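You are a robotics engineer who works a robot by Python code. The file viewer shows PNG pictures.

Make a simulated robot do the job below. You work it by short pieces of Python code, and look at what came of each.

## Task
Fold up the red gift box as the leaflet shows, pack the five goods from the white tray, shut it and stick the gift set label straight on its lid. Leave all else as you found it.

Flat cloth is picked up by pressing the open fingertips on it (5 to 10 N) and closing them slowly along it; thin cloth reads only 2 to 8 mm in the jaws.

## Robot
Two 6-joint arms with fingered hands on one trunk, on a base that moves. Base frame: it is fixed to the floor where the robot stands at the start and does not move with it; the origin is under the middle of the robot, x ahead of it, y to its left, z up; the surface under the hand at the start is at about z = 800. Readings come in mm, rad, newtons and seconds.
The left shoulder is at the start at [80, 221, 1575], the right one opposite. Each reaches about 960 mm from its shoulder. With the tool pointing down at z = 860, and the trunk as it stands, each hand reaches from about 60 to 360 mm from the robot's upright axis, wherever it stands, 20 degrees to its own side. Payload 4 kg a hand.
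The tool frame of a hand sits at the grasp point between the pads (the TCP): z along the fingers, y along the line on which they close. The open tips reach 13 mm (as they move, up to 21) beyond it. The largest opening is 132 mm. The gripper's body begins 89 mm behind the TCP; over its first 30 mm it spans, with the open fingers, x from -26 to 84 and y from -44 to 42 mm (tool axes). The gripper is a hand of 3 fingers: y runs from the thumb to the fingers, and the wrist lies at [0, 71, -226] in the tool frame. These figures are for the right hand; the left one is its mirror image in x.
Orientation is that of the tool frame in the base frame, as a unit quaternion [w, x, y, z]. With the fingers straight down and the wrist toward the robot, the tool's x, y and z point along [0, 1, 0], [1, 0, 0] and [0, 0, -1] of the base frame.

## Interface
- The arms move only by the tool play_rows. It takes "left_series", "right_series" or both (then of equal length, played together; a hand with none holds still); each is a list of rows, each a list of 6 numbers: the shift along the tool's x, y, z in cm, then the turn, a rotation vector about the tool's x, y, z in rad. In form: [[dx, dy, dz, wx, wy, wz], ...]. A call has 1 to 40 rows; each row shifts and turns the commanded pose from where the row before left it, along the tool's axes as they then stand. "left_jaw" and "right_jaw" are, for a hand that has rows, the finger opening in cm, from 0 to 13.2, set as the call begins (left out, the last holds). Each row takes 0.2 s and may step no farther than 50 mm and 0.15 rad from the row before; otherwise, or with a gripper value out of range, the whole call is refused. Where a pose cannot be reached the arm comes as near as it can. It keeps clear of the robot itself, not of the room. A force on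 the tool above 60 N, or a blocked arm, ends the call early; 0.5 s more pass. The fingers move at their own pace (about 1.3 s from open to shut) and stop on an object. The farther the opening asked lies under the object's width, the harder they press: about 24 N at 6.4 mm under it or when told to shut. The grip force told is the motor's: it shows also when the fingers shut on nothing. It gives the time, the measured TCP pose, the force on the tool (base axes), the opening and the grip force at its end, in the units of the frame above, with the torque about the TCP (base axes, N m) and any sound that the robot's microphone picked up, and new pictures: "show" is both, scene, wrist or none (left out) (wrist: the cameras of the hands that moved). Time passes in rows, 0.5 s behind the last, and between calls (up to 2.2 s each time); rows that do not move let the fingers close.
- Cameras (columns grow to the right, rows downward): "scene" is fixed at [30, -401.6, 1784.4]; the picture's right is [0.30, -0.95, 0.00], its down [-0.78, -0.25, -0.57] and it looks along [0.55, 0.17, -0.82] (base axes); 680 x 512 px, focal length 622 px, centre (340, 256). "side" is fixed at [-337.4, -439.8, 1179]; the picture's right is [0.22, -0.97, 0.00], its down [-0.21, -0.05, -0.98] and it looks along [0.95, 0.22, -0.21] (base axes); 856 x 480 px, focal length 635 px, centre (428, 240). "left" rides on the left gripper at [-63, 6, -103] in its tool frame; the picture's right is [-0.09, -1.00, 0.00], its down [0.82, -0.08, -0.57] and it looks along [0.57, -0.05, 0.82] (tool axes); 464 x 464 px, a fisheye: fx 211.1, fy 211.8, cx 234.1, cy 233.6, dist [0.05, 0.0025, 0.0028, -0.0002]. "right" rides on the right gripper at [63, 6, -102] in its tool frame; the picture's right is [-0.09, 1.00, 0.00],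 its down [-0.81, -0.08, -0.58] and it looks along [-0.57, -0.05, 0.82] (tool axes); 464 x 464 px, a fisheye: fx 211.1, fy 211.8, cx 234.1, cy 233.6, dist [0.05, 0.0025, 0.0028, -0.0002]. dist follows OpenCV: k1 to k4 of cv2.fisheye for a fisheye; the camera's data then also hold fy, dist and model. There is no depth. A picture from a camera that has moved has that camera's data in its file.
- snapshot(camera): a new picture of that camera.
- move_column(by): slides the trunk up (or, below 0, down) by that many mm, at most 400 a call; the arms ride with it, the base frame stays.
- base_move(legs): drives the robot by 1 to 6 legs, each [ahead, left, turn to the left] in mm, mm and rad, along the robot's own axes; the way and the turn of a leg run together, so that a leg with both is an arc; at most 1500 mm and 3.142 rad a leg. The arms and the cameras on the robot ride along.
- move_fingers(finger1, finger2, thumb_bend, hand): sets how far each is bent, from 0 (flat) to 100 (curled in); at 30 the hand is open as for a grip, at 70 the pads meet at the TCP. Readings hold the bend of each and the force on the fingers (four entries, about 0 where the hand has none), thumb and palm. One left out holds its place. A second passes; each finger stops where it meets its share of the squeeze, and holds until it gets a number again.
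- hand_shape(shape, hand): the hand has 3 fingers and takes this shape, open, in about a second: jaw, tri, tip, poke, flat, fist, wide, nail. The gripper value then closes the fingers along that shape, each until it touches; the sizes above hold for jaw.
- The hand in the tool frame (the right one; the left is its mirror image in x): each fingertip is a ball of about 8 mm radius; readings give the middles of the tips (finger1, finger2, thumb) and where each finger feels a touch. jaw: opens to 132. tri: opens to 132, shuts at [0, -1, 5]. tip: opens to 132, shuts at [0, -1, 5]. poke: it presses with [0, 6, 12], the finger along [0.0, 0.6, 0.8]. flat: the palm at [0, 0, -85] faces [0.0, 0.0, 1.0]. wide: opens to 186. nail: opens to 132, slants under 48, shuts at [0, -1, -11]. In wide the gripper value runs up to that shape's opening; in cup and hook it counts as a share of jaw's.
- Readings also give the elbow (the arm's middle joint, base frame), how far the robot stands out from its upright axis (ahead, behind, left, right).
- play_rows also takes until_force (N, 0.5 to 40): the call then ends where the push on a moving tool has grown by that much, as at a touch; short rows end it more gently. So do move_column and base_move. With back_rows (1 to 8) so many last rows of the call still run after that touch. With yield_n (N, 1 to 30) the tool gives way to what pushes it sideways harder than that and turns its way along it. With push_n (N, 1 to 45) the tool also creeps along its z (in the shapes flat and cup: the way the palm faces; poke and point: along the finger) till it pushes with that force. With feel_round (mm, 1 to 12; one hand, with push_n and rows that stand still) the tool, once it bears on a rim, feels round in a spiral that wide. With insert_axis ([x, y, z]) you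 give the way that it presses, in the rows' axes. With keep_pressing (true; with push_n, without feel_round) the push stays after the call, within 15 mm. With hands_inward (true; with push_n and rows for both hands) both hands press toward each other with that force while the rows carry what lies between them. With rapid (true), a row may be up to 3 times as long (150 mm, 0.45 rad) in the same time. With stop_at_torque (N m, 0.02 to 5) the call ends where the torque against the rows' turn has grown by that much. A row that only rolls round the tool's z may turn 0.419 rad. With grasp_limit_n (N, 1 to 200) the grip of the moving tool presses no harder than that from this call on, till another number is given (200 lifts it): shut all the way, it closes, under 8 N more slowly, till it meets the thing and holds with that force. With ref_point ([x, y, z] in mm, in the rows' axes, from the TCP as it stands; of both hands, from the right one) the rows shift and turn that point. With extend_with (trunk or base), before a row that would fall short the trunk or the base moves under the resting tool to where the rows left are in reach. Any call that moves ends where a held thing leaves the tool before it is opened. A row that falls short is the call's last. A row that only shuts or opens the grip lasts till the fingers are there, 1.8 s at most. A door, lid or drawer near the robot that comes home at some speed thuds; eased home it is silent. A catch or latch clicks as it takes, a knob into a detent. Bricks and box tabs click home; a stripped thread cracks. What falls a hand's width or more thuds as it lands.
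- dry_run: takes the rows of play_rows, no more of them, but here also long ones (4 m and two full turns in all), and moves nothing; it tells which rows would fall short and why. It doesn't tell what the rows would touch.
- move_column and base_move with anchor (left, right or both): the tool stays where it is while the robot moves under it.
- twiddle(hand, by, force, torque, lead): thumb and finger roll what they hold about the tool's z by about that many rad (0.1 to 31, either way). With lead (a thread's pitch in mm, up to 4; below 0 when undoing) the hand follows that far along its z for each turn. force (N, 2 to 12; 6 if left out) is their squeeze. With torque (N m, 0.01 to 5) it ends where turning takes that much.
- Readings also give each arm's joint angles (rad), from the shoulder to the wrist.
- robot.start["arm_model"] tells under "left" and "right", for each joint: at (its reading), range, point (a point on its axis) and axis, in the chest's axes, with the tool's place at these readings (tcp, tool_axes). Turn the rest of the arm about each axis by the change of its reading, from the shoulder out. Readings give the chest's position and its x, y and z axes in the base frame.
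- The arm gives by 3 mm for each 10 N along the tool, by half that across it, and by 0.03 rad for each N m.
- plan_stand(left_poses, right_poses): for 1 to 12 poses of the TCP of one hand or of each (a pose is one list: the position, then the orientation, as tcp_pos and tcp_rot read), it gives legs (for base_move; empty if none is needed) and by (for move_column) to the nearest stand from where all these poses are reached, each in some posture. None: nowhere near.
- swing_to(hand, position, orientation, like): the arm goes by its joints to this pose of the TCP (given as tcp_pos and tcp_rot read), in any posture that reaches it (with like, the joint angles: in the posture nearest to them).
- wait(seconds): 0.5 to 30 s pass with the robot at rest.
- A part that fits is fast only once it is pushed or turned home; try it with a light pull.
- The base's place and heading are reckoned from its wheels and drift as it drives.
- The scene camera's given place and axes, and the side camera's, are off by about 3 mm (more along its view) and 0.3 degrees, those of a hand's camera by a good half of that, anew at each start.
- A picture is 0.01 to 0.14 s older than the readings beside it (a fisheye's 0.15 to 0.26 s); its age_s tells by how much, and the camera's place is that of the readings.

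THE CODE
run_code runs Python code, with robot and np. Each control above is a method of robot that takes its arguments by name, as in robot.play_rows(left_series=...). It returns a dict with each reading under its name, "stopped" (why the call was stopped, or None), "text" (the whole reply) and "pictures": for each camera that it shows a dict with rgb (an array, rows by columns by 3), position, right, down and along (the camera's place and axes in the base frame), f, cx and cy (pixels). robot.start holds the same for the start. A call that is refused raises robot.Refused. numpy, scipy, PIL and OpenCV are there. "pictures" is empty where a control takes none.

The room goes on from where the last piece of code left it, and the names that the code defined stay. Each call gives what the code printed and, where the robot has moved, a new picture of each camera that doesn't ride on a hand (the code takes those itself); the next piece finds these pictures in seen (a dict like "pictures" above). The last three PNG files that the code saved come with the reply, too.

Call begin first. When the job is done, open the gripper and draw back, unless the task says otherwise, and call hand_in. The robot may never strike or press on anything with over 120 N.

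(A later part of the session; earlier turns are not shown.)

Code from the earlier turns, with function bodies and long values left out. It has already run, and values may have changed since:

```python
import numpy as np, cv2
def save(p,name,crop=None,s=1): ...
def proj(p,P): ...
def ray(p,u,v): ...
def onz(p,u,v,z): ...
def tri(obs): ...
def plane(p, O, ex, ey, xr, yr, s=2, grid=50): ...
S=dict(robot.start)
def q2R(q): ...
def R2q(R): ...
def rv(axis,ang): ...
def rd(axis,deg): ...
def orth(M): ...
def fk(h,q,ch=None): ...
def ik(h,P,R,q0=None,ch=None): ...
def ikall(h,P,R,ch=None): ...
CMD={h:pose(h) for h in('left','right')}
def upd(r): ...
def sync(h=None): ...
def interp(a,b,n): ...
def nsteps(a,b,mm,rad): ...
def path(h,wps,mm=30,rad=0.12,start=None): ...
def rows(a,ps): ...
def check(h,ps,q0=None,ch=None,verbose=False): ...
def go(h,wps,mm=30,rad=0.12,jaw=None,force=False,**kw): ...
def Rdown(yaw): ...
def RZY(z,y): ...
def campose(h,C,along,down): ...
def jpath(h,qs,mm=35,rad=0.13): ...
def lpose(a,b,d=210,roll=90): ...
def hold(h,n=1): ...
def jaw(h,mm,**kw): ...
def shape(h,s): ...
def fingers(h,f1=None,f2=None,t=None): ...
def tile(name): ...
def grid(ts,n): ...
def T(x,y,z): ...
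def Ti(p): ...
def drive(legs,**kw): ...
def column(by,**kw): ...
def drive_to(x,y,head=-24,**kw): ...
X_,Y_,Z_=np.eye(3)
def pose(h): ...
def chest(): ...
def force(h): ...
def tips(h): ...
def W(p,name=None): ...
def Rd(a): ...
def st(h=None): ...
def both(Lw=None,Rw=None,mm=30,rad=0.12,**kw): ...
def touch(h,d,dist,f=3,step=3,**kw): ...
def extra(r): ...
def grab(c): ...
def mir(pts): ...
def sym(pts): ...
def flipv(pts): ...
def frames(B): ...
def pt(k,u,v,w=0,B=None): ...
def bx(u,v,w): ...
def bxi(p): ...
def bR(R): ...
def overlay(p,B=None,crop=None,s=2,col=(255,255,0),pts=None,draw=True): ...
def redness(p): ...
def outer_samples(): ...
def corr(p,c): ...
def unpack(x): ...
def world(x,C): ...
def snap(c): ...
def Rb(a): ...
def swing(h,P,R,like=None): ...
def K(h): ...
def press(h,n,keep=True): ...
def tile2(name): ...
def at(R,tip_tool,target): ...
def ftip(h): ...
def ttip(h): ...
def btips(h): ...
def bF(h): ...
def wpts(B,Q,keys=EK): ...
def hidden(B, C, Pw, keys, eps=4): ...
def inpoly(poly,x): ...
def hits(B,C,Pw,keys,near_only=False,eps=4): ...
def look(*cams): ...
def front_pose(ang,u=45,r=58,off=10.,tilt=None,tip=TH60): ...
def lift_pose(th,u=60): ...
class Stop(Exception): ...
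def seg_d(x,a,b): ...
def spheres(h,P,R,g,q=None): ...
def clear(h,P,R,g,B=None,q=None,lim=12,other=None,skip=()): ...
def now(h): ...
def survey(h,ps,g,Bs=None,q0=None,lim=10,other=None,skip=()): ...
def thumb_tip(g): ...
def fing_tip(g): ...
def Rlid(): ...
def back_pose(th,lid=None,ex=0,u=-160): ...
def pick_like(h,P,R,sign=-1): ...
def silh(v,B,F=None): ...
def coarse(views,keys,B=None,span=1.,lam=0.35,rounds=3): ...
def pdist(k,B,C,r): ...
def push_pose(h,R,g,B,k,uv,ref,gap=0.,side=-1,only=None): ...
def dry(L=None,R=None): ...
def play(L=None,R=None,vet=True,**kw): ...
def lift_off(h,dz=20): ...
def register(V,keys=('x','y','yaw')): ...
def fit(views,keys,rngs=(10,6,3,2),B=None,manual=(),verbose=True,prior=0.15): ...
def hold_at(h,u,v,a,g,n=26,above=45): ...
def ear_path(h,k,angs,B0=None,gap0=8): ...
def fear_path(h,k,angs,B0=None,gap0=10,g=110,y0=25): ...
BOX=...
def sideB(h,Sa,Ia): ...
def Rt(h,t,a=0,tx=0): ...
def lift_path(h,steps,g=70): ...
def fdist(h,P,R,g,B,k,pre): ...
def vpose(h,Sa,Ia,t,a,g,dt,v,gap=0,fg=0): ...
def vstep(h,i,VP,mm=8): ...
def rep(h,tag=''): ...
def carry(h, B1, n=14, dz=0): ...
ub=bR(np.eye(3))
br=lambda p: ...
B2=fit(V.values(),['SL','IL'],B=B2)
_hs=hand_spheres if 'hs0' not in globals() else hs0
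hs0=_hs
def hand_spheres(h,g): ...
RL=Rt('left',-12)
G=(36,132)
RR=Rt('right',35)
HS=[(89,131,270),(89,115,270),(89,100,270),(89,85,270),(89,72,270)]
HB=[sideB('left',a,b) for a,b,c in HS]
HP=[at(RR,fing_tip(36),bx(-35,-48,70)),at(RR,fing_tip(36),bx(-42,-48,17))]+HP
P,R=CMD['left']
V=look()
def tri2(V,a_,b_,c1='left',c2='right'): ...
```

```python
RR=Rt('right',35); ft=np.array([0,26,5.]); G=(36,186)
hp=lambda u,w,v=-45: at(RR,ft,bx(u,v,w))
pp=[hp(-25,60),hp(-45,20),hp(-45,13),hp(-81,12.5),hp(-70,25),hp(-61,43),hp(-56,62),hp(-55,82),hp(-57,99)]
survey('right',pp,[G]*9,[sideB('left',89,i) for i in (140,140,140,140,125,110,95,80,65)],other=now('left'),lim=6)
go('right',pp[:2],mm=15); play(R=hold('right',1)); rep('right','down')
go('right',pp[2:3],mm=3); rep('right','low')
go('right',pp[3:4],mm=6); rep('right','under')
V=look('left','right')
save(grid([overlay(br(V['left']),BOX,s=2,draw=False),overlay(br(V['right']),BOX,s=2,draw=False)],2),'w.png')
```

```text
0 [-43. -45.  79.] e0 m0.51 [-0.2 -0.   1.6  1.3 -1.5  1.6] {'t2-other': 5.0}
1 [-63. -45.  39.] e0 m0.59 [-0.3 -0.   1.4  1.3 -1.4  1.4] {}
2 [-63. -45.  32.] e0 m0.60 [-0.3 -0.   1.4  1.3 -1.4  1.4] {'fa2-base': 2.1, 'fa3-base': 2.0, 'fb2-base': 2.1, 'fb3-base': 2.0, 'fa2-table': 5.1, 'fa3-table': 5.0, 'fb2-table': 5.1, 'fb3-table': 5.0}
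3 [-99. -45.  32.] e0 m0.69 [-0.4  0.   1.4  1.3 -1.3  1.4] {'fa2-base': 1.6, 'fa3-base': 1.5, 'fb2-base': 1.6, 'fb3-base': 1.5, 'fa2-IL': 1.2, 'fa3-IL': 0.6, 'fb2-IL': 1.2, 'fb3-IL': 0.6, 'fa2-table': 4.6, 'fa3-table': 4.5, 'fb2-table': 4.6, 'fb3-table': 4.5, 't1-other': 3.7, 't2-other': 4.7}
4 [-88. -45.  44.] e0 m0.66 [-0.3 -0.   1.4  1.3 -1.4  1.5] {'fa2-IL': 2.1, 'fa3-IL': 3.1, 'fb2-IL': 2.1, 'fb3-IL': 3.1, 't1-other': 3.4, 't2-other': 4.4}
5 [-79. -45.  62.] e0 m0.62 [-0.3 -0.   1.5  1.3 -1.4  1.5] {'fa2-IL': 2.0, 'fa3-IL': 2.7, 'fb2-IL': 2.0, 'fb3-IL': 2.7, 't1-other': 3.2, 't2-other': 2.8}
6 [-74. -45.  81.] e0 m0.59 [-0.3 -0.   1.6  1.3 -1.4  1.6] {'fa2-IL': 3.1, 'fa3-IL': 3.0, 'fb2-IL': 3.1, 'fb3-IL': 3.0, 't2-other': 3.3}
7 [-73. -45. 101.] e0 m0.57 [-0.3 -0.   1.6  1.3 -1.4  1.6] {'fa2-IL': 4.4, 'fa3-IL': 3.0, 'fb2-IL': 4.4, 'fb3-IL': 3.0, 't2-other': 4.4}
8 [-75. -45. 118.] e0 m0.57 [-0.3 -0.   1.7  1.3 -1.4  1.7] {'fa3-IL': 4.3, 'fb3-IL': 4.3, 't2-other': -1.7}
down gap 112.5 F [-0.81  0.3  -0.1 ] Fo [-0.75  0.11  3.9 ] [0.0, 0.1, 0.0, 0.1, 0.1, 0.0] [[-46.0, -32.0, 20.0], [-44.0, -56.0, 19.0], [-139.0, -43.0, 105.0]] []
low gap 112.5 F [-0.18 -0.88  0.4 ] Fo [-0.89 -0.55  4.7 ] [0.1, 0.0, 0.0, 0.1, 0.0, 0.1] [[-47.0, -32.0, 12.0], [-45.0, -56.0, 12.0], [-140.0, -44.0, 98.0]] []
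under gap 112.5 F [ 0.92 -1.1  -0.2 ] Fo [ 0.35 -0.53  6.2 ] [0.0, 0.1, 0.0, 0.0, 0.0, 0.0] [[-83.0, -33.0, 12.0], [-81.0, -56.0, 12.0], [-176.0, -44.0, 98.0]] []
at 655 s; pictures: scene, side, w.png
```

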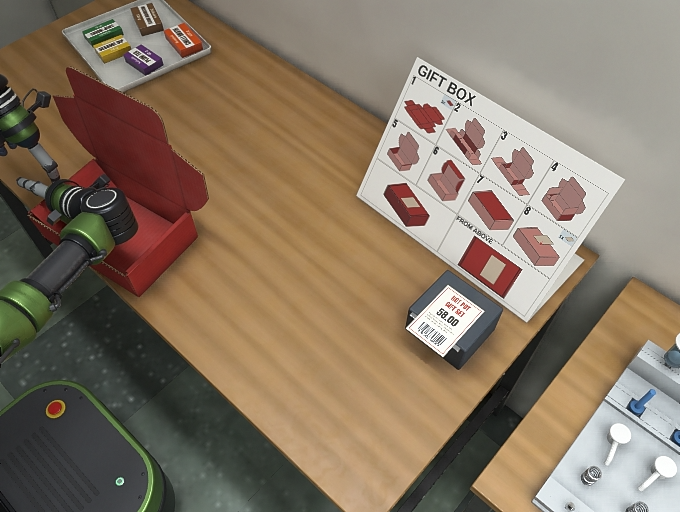

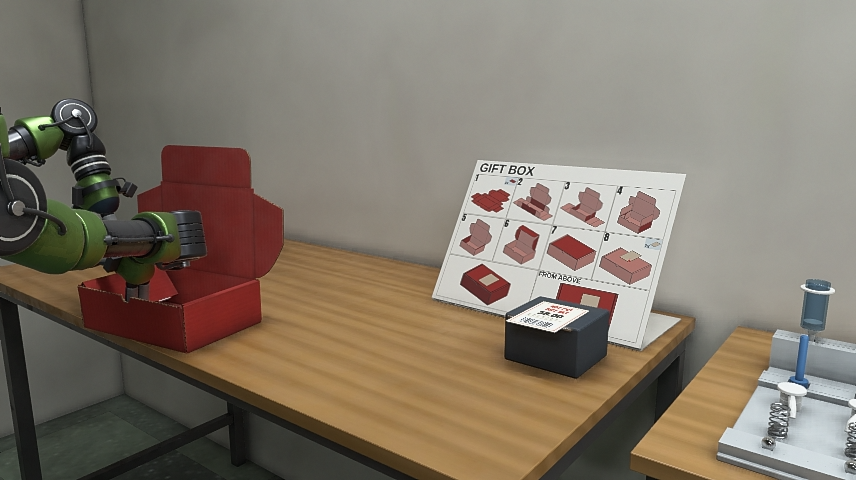

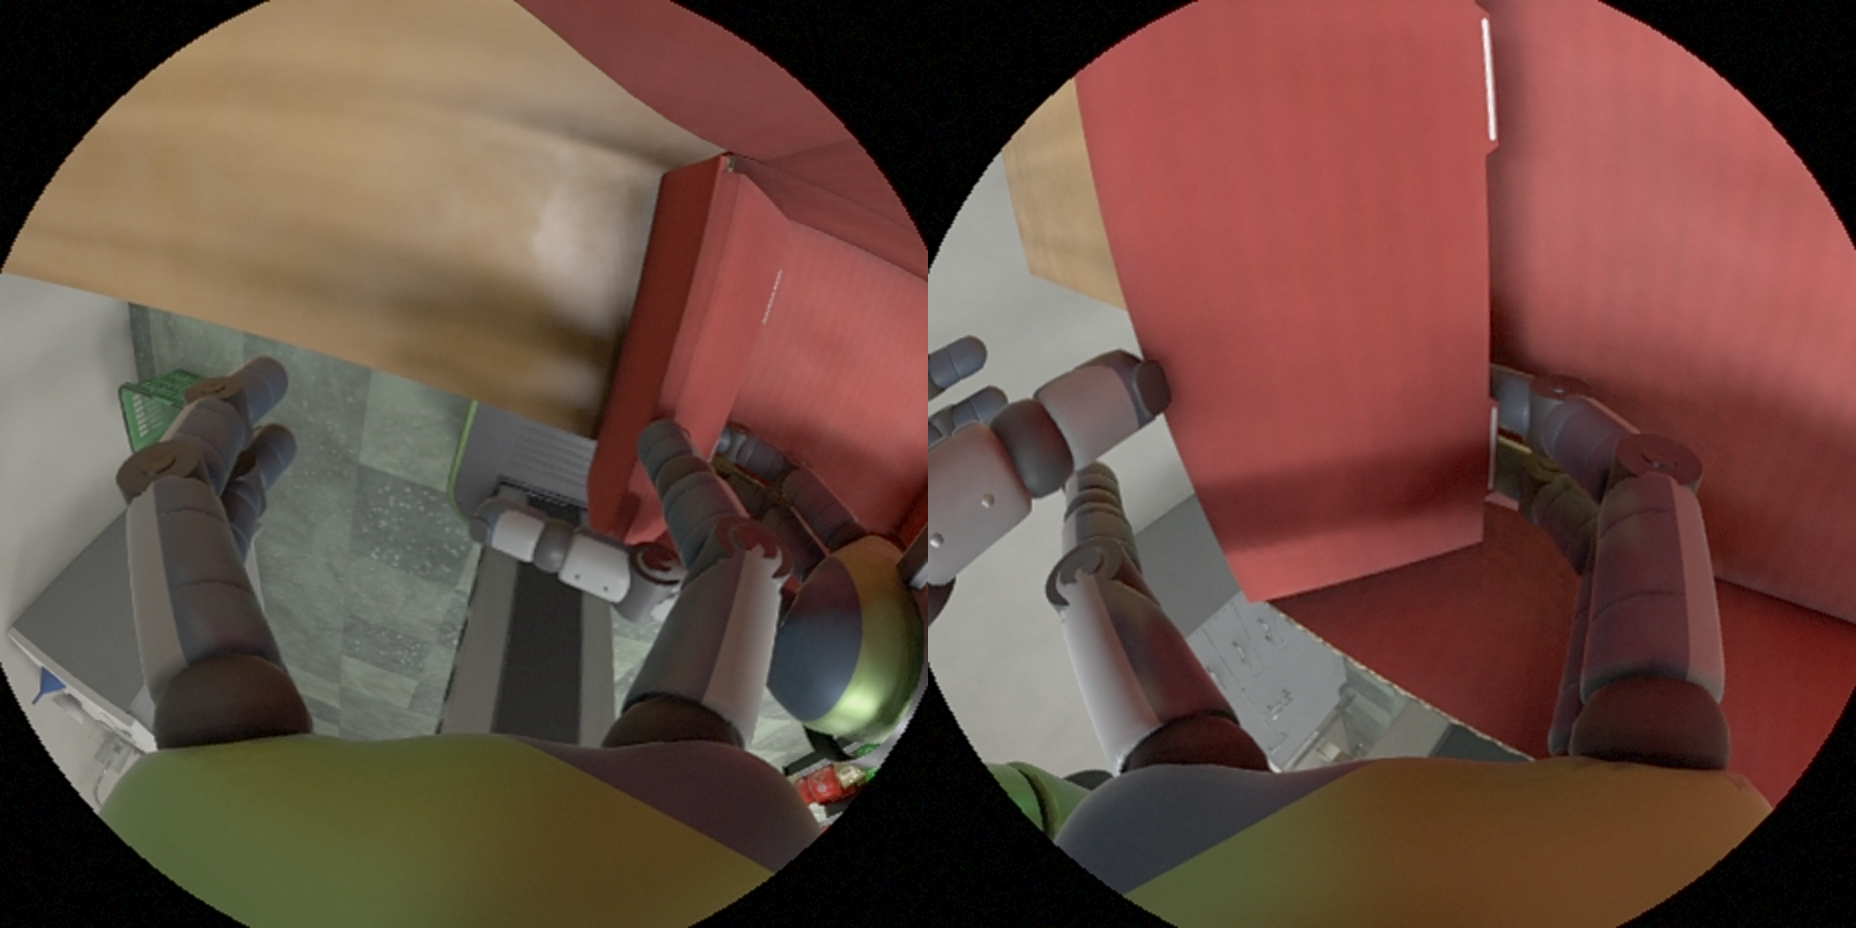

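```python
go('right',[hp(-74,22)],mm=4); rep('right','r1')
P,R=CMD['left']; go('left',[(P+[0,0,-4],R)],mm=1.5); rep('left','press')
for u,w in [(-62,40),(-57,56),(-55,70)]:
    go('right',[hp(u,w)],mm=6); rep('right',w); print('   L',btips('left')[2])
V=look('left','right')
save(grid([overlay(br(V['left']),BOX,s=2,draw=False),overlay(br(V['right']),BOX,s=2,draw=False)],2),'w.png')
```

```text
r1 gap 112.4 F [ 0.24 -0.87 -0.8 ] Fo [0.57 0.57 5.5 ] [0.5, 0.2, 0.1, 0.1, 0.0, 0.0] [[-76.0, -32.0, 23.0], [-74.0, -55.0, 23.0], [-168.0, -43.0, 109.0]] []
press gap 110.5 F [-2.61 -1.85 13.5 ] Fo [-0.43 -0.32 -0.6 ] [0.1, 0.1, 0.0, 0.0, 13.8, 0.0] [[-248.0, 5.0, 110.0], [-248.0, -18.0, 111.0], [-123.0, -7.0, 89.0]] []
  >> stopped in row 4 (right hand): the held thing left the tool; the commanded pose is now the measured one []
Traceback (most recent call last):
  File "code116", line 5, in <module>
    go('right',[hp(u,w)],mm=6); rep('right',w); print('   L',btips('left')[2])
    ~~^^^^^^^^^^^^^^^^^^^^^^^^
  File "code6", line 62, in go
    return play(**{('L' if h=='left' else 'R'):ps,('lj' if h=='left' else 'rj'):jaw},**kw)
  File "code59", line 20, in play
    raise Stop(r['stopped'])
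Stop: stopped in row 4 (right hand): the held thing left the tool; the commanded pose is now the measured one
at 660 s; pictures: scene, side
```

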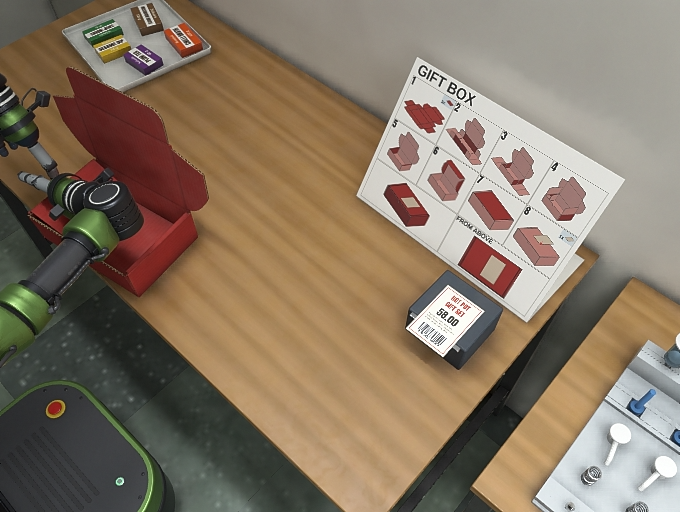

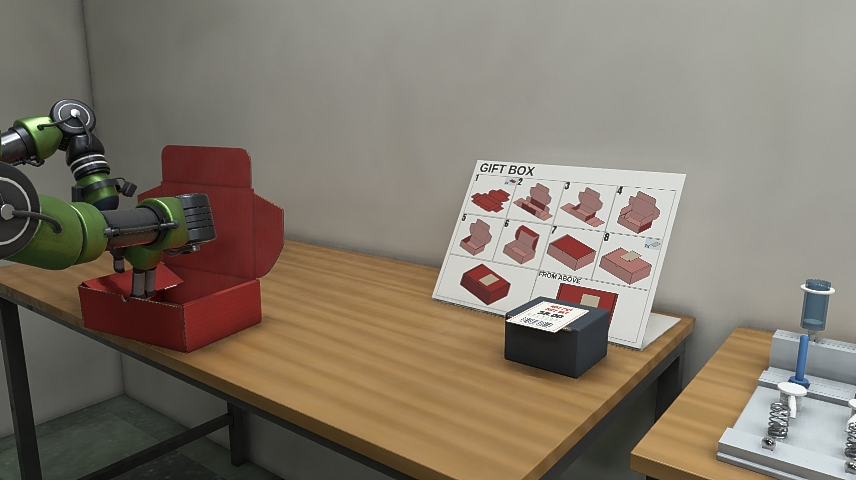

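```python
rep('right'); rep('left')
V=look('left','right')
save(grid([overlay(br(V['left']),BOX,s=2,draw=False),overlay(br(V['right']),BOX,s=2,draw=False)],2),'w.png')
```

```text
gap 111.3 F [ 1.63 -0.28 -0.9 ] Fo [-1.24 -0.02  3.7 ] [0.7, 0.0, 0.0, 0.0, 0.0, 0.0] [[-63.0, -31.0, 38.0], [-62.0, -55.0, 38.0], [-154.0, -43.0, 125.0]] []
 gap 112.7 F [-1.24 -0.02  3.7 ] Fo [ 1.63 -0.28 -0.9 ] [0.0, 0.1, 0.0, 0.0, 4.0, 0.0] [[-247.0, 7.0, 111.0], [-247.0, -17.0, 111.0], [-123.0, -5.0, 90.0]] []
at 660 s; pictures: w.png
```

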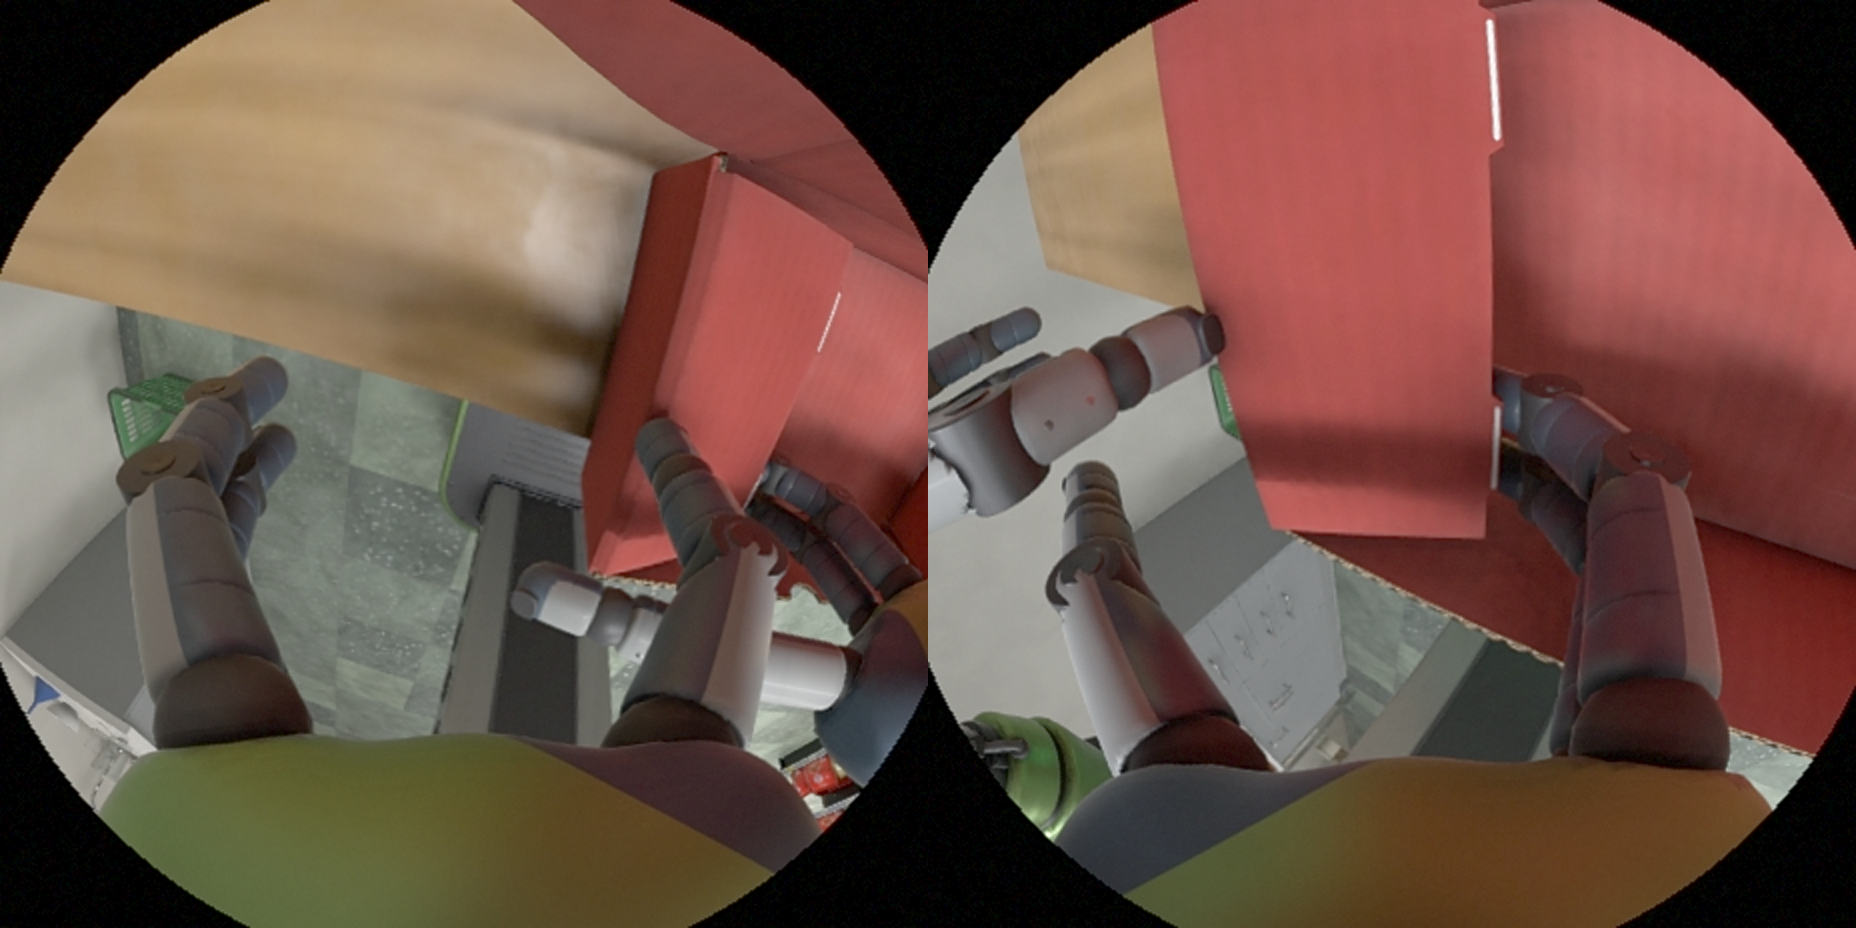

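```python
def gos(h,wps,**kw):
    for i in range(4):
        try: return go(h,wps,**kw)
        except Stop as e:
            if 'held thing' not in str(e): raise
            sync(); wps=wps[-1:]
sync()
def lpress(n):
    for i in range(3):
        f=bF('left')[2]
        if abs(f-n)<3: break
        P,R=CMD['left']; go('left',[(P+[0,0,-np.clip((n-f)/3.2,-5,5)],R)],mm=2)
    print('L',bF('left'),btips('left')[2])
lpress(18)
for u,w in [(-57,56),(-55,70),(-55,82)]:
    gos('right',[hp(u,w)],mm=6); rep('right',w); lpress(18)
V=look('left','right')
save(grid([overlay(br(V['left']),BOX,s=2,draw=False),overlay(br(V['right']),BOX,s=2,draw=False)],2),'w.png')
save(overlay(br(snap('side')),B2,crop=(60,240,200,350),s=8,draw=False),'o.png')
```

```text
L [-3.78 -2.48 15.4 ] [-121.29   -7.63   88.64]
56 gap 109.2 F [ 2.82 -0.48 -1.9 ] Fo [-3.08 -1.25 16.9 ] [1.6, 0.8, 0.0, 0.0, 0.1, 0.0] [[-60.0, -35.0, 59.0], [-61.0, -59.0, 59.0], [-152.0, -47.0, 143.0]] []
L [-3.08 -1.25 16.9 ] [-122.38   -7.09   90.59]
70 gap 117.7 F [-0.33 -0.71 -1.7 ] Fo [-3.68 -1.72 16.1 ] [0.8, 0.4, 0.0, 0.0, 0.0, 0.0] [[-54.0, -34.0, 67.0], [-53.0, -58.0, 67.0], [-151.0, -46.0, 157.0]] []
L [-3.68 -1.72 16.1 ] [-122.45   -7.11   90.61]
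  >> stopped in row 2 (right hand): the held thing left the tool; the commanded pose is now the measured one []
82 gap 109.8 F [-0.13 -0.66 -1.1 ] Fo [-1.12  0.32  3.7 ] [0.7, 0.0, 0.0, 0.1, 0.0, 0.0] [[-57.0, -33.0, 84.0], [-55.0, -57.0, 81.0], [-149.0, -45.0, 167.0]] []
L [-1.32 -0.88 14.1 ] [-121.89   -4.03   92.1 ]
at 669 s; pictures: scene, side, w.png, o.png
```

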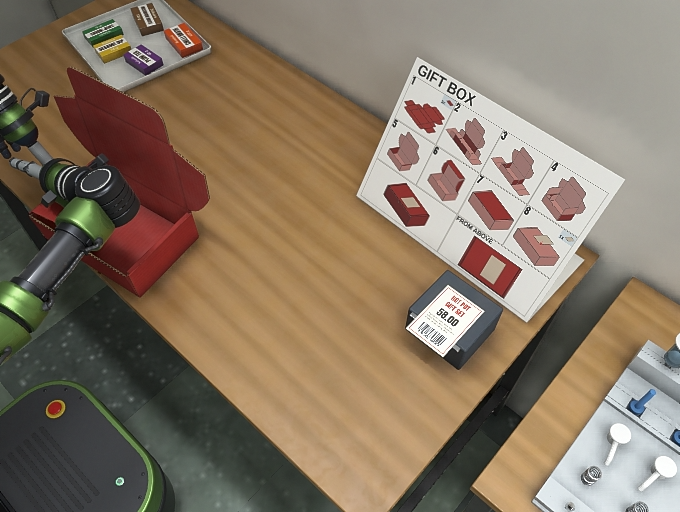

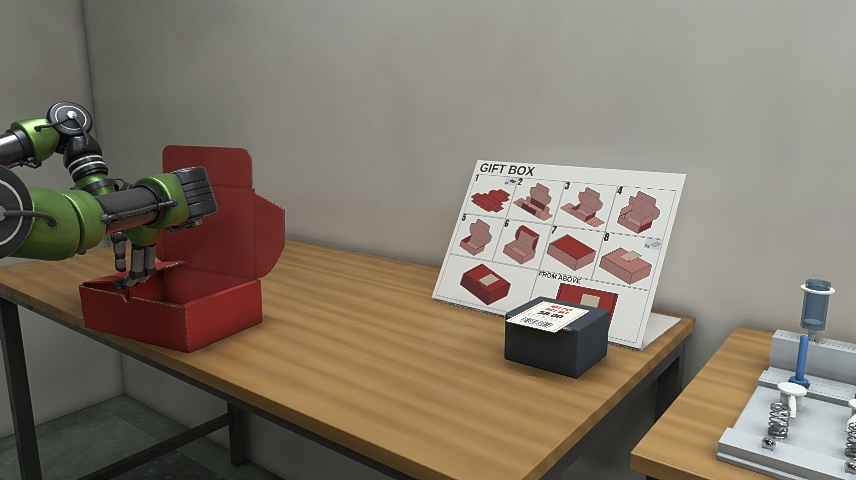

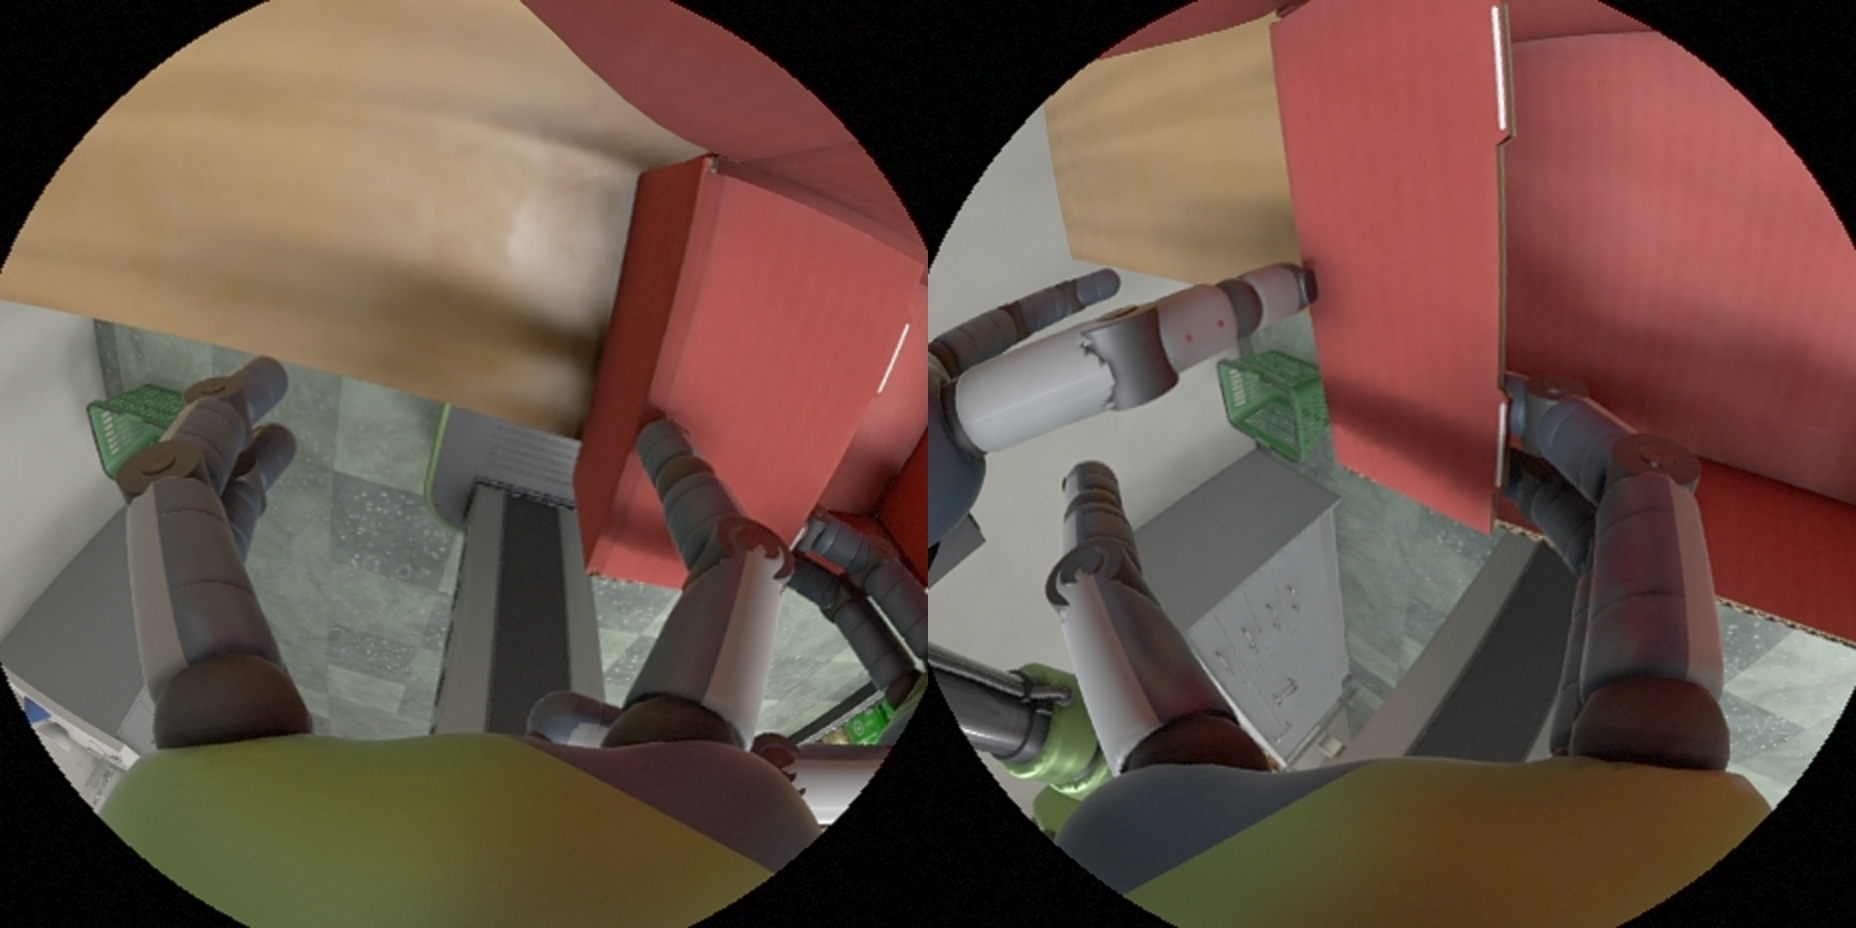

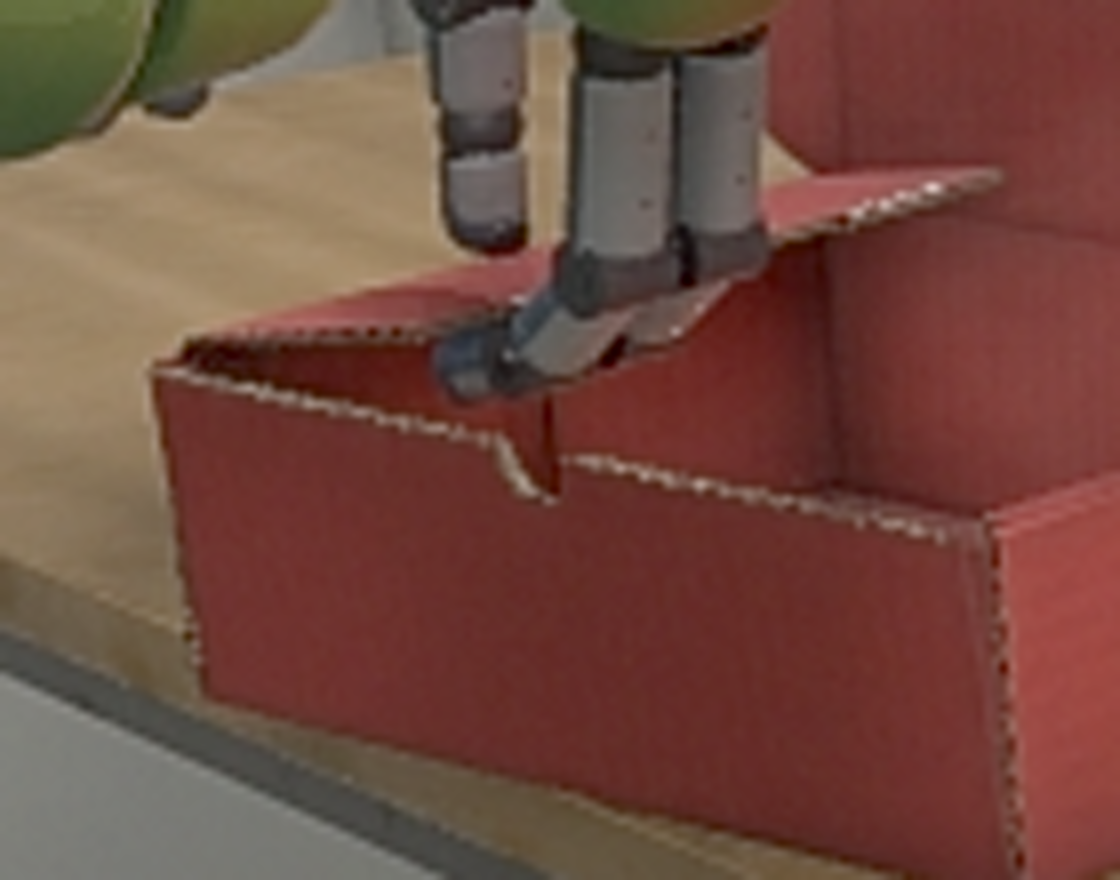

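```python
gos('right',[hp(-56,60),hp(-58,40)],mm=8); rep('right','lowered')
gos('right',[hp(-20,38)],mm=12)
gos('right',[hp(25,70),(bx(35,-35,105),Rt('right',15))],mm=20)
gos('right',[(bx(40,-27,90),Rb(0))],jaw=40)
play(R=hold('right',3)); sync('right')
hold_at('right',42,-25,0,40,n=25)
P,R=CMD['left']; gos('left',[(P+[0,0,22],R)],mm=5)
play(L=hold('left',2)); sync('left')
gos('left',[(bx(-175,-18,135),Rt('left',25))],jaw=66)
V=look()
B2=fit([V['scene'],V['side'],V['left'],V['right']],['x','y','yaw','SL'],B=sideB('left',80,105))
save(grid([overlay(br(V['left']),B2,s=2),overlay(br(V['right']),B2,s=2)],2),'w.png')
save(overlay(br(V['side']),B2,crop=(60,240,200,350),s=8),'o.png')
```

```text
lowered gap 109.0 F [-0.62 -0.38 -0.5 ] Fo [-0.35 -0.61  8.7 ] [0.1, 0.1, 0.0, 0.0, 0.1, 0.0] [[-60.0, -33.0, 43.0], [-58.0, -56.0, 40.0], [-151.0, -45.0, 127.0]] []
  >> stopped in row 5 (right hand): the force on the tool changed by as much as was asked; the commanded pose now lies on the row's line, as far along as the tool got []
right holds [ 43.69 -24.47  15.7 ] [ 5.12 -2.45 22.8 ]
fit {'x': (-446.6, 0.3), 'y': (449.1, 0.2), 'yaw': (8.6, 0.1), 'SL': (64.5, 0.6)} n [248, 174, 70, 35]
at 685 s; pictures: scene, side, w.png, o.png
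```

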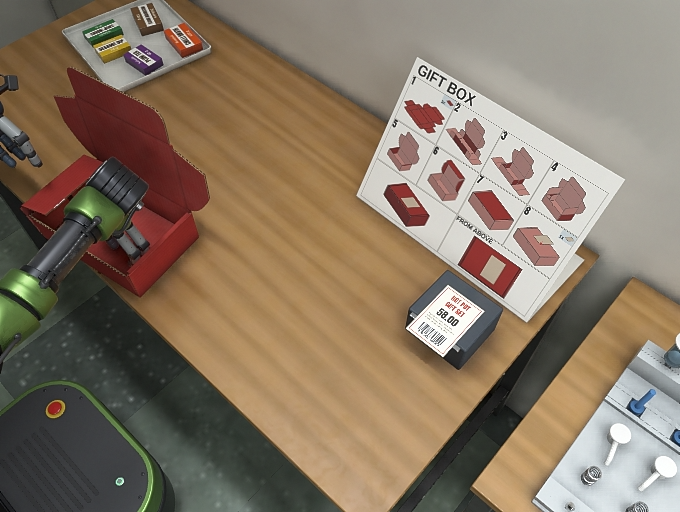

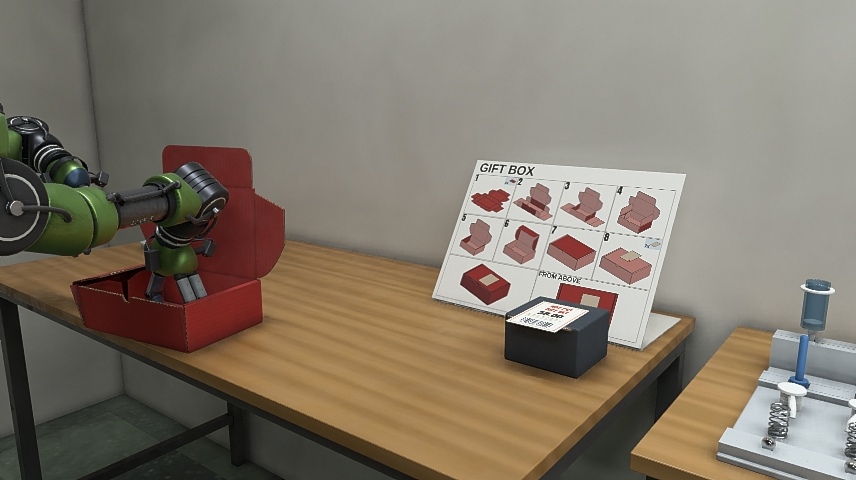

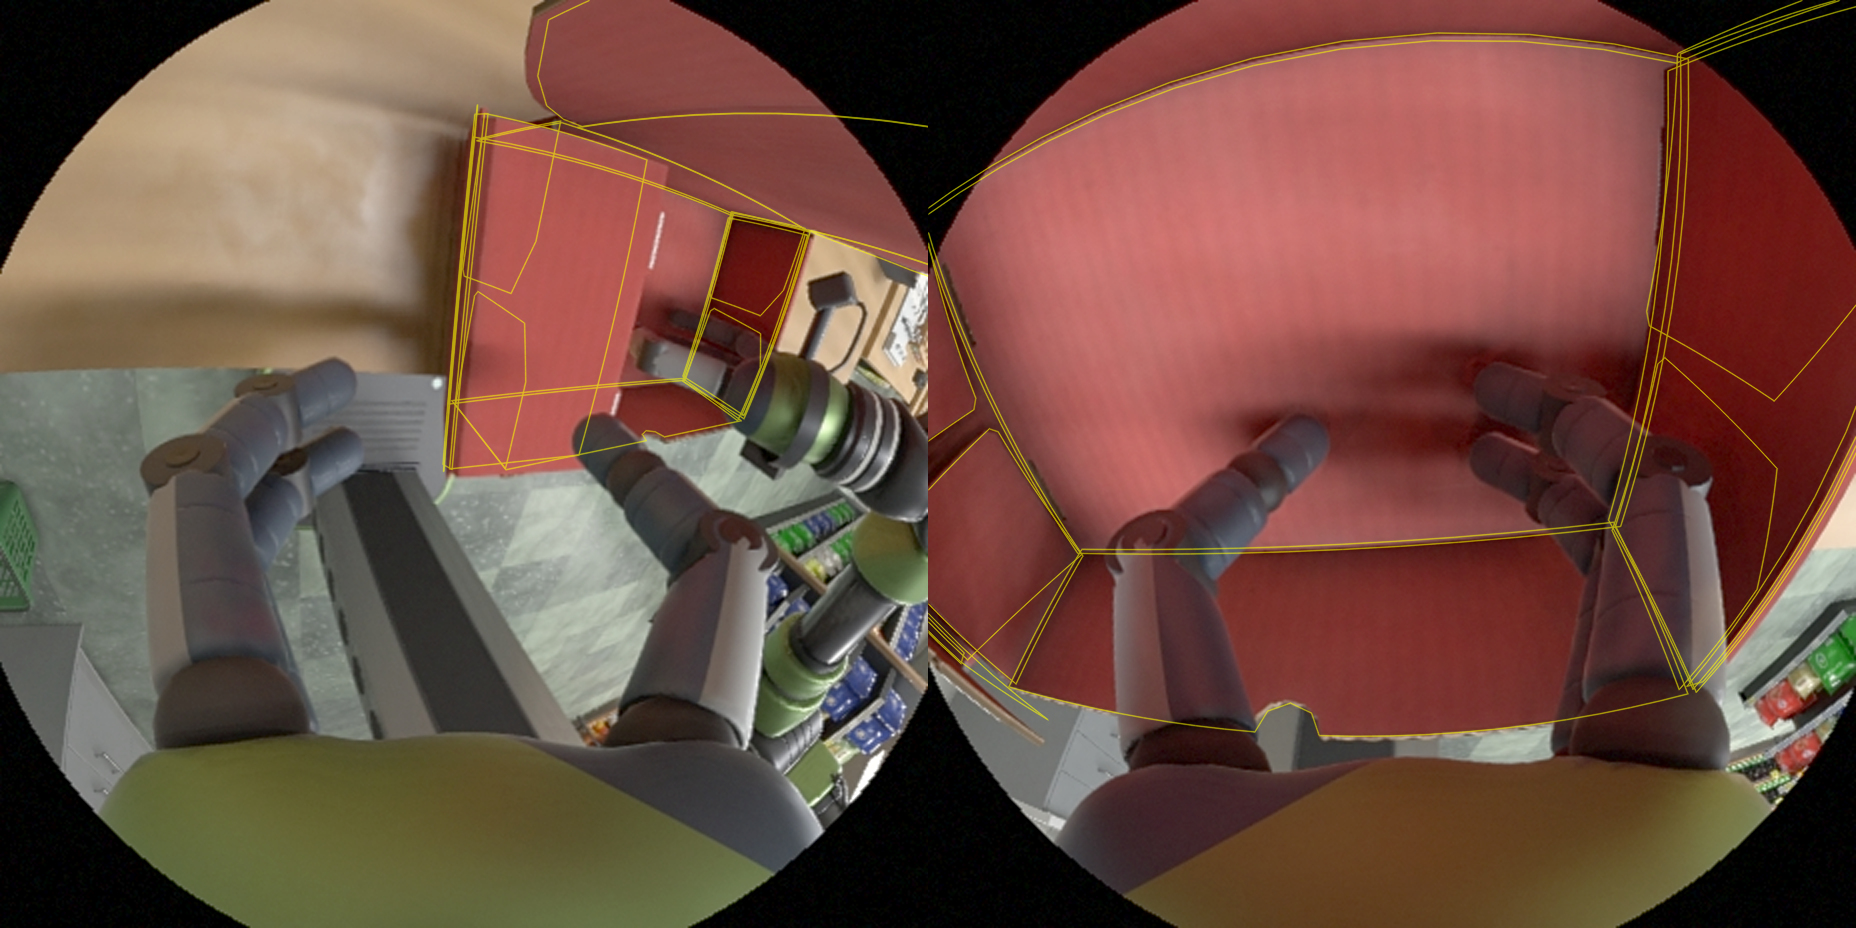

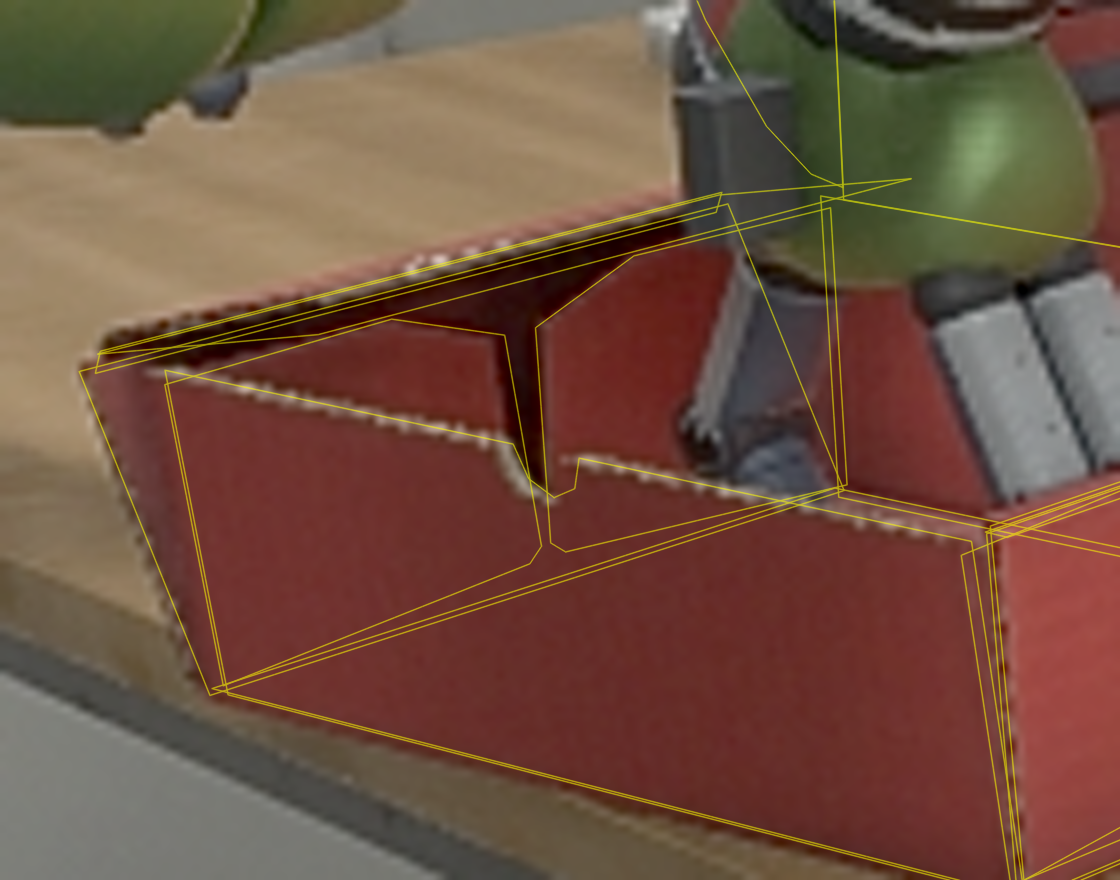

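```python
BOX.update({k:B2[k] for k in ('x','y','yaw')})
VS=[(66,98,42,0,None,48,-18,22,12),(67,98,42,0,None,48,-18,10,0),(79,98,40,0,None,48,-18,10,0),(90,98,37,0,None,48,-18,8,0),(90,108,33,0,None,48,-18,0,0),(90,120,27,0,None,50,-18,0,0),(90,135,18,0,None,53,-18,0,0),(90,150,6,0,None,56,-18,0,0)]
VP=[vpose('left',*a) for a in VS]
for (P,R),g,B in VP: print(round(g,1),bxi(P+R@thumb_tip(g)).round(0),bxi(P+R@fing_tip(g)).round(0),clear('left',P,R,g,B,lim=3,other=now('right')))
go('left',[(VP[0][0][0]+[0,0,45],VP[0][0][1]),VP[0][0]],mm=15,jaw=VP[0][1]); vstep.g={'left':VP[0][1]}
for i in range(1,8): vstep('left',i,VP,mm=5)
V=look('left','right')
save(grid([overlay(br(V['left']),BOX,s=2,draw=False),overlay(br(V['right']),BOX,s=2,draw=False)],2),'w.png')
```

```text
64.9 [-116.  -18.  120.] [-176.  -18.   64.] {}
51.0 [-111.  -18.  108.] [-161.  -18.   61.] {'fa3-SL': -0.0, 'fb3-SL': -0.0}
56.7 [-89. -18. 103.] [-145.  -18.   54.] {'fa3-SL': 0.0, 'fb3-SL': 0.0}
63.6 [-70. -18.  92.] [-134.  -18.   42.] {'fa3-SL': -0.0, 'fb3-SL': -0.0}
58.4 [-71. -18.  75.] [-135.  -18.   33.] {'fa3-SL': 0.0, 'fb3-SL': 0.0, 't2-IL': 0.0}
53.7 [-72. -18.  63.] [-135.  -18.   30.] {'fa3-SL': 0.0, 'fb3-SL': 0.0, 't2-IL': -0.0}
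45.5 [-75. -18.  49.] [-135.  -18.   28.] {'fa3-SL': 0.0, 'fb3-SL': 0.0, 't2-IL': -0.0}
34.9 [-83. -18.  35.] [-135.  -18.   28.] {'fa3-SL': 0.0, 'fb3-SL': 0.0, 't2-IL': 0.0}
1 g 51.0 50.5 [0.28 0.49 0.  ] [-1.87 -1.86 24.9 ] [0.0, 0.1, 0.0, 0.0, 0.0, 0.0] [[-163.0, -3.0, 61.0], [-164.0, -27.0, 61.0], [-114.0, -14.0, 106.0]]
2 g 56.7 57.1 [-1.9   1.24  0.  ] [-0.39 -1.97 25.2 ] [0.3, 0.4, 0.0, 0.0, 0.0, 0.1] [[-146.0, -5.0, 55.0], [-146.0, -29.0, 56.0], [-89.0, -17.0, 104.0]]
3 g 63.6 63.9 [-1.69  0.88  1.  ] [ 0.64 -2.31 24.7 ] [0.6, 1.3, 0.1, 0.0, 0.0, 0.0] [[-136.0, -5.0, 42.0], [-136.0, -29.0, 42.0], [-73.0, -16.0, 93.0]]
4 g 58.4 60.6 [-1.82 -0.19  1.9 ] [ 1.74 -1.8  23.8 ] [0.9, 0.9, 0.0, 0.0, 0.3, 0.1] [[-136.0, -6.0, 34.0], [-135.0, -29.0, 34.0], [-72.0, -17.0, 78.0]]
5 g 53.7 49.8 [-4.74 -1.62  2.6 ] [ 3.46 -1.64 23.5 ] [2.6, 2.5, 0.1, 0.1, 1.1, 0.1] [[-137.0, -5.0, 32.0], [-136.0, -29.0, 33.0], [-78.0, -17.0, 63.0]]
6 g 45.5 45.9 [-4.39  0.14  0.8 ] [ 2.36 -2.15 25.3 ] [2.5, 2.7, 0.0, 0.0, 1.3, 0.0] [[-137.0, -3.0, 32.0], [-136.0, -28.0, 31.0], [-80.0, -15.0, 51.0]]
7 g 34.9 31.5 [-6.13  1.53  3.7 ] [ 2.   -2.35 24.4 ] [2.8, 3.4, 0.0, 0.1, 1.3, 0.0] [[-136.0, -5.0, 30.0], [-136.0, -29.0, 31.0], [-91.0, -17.0, 37.0]]
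at 696 s; pictures: scene, side, w.png
```

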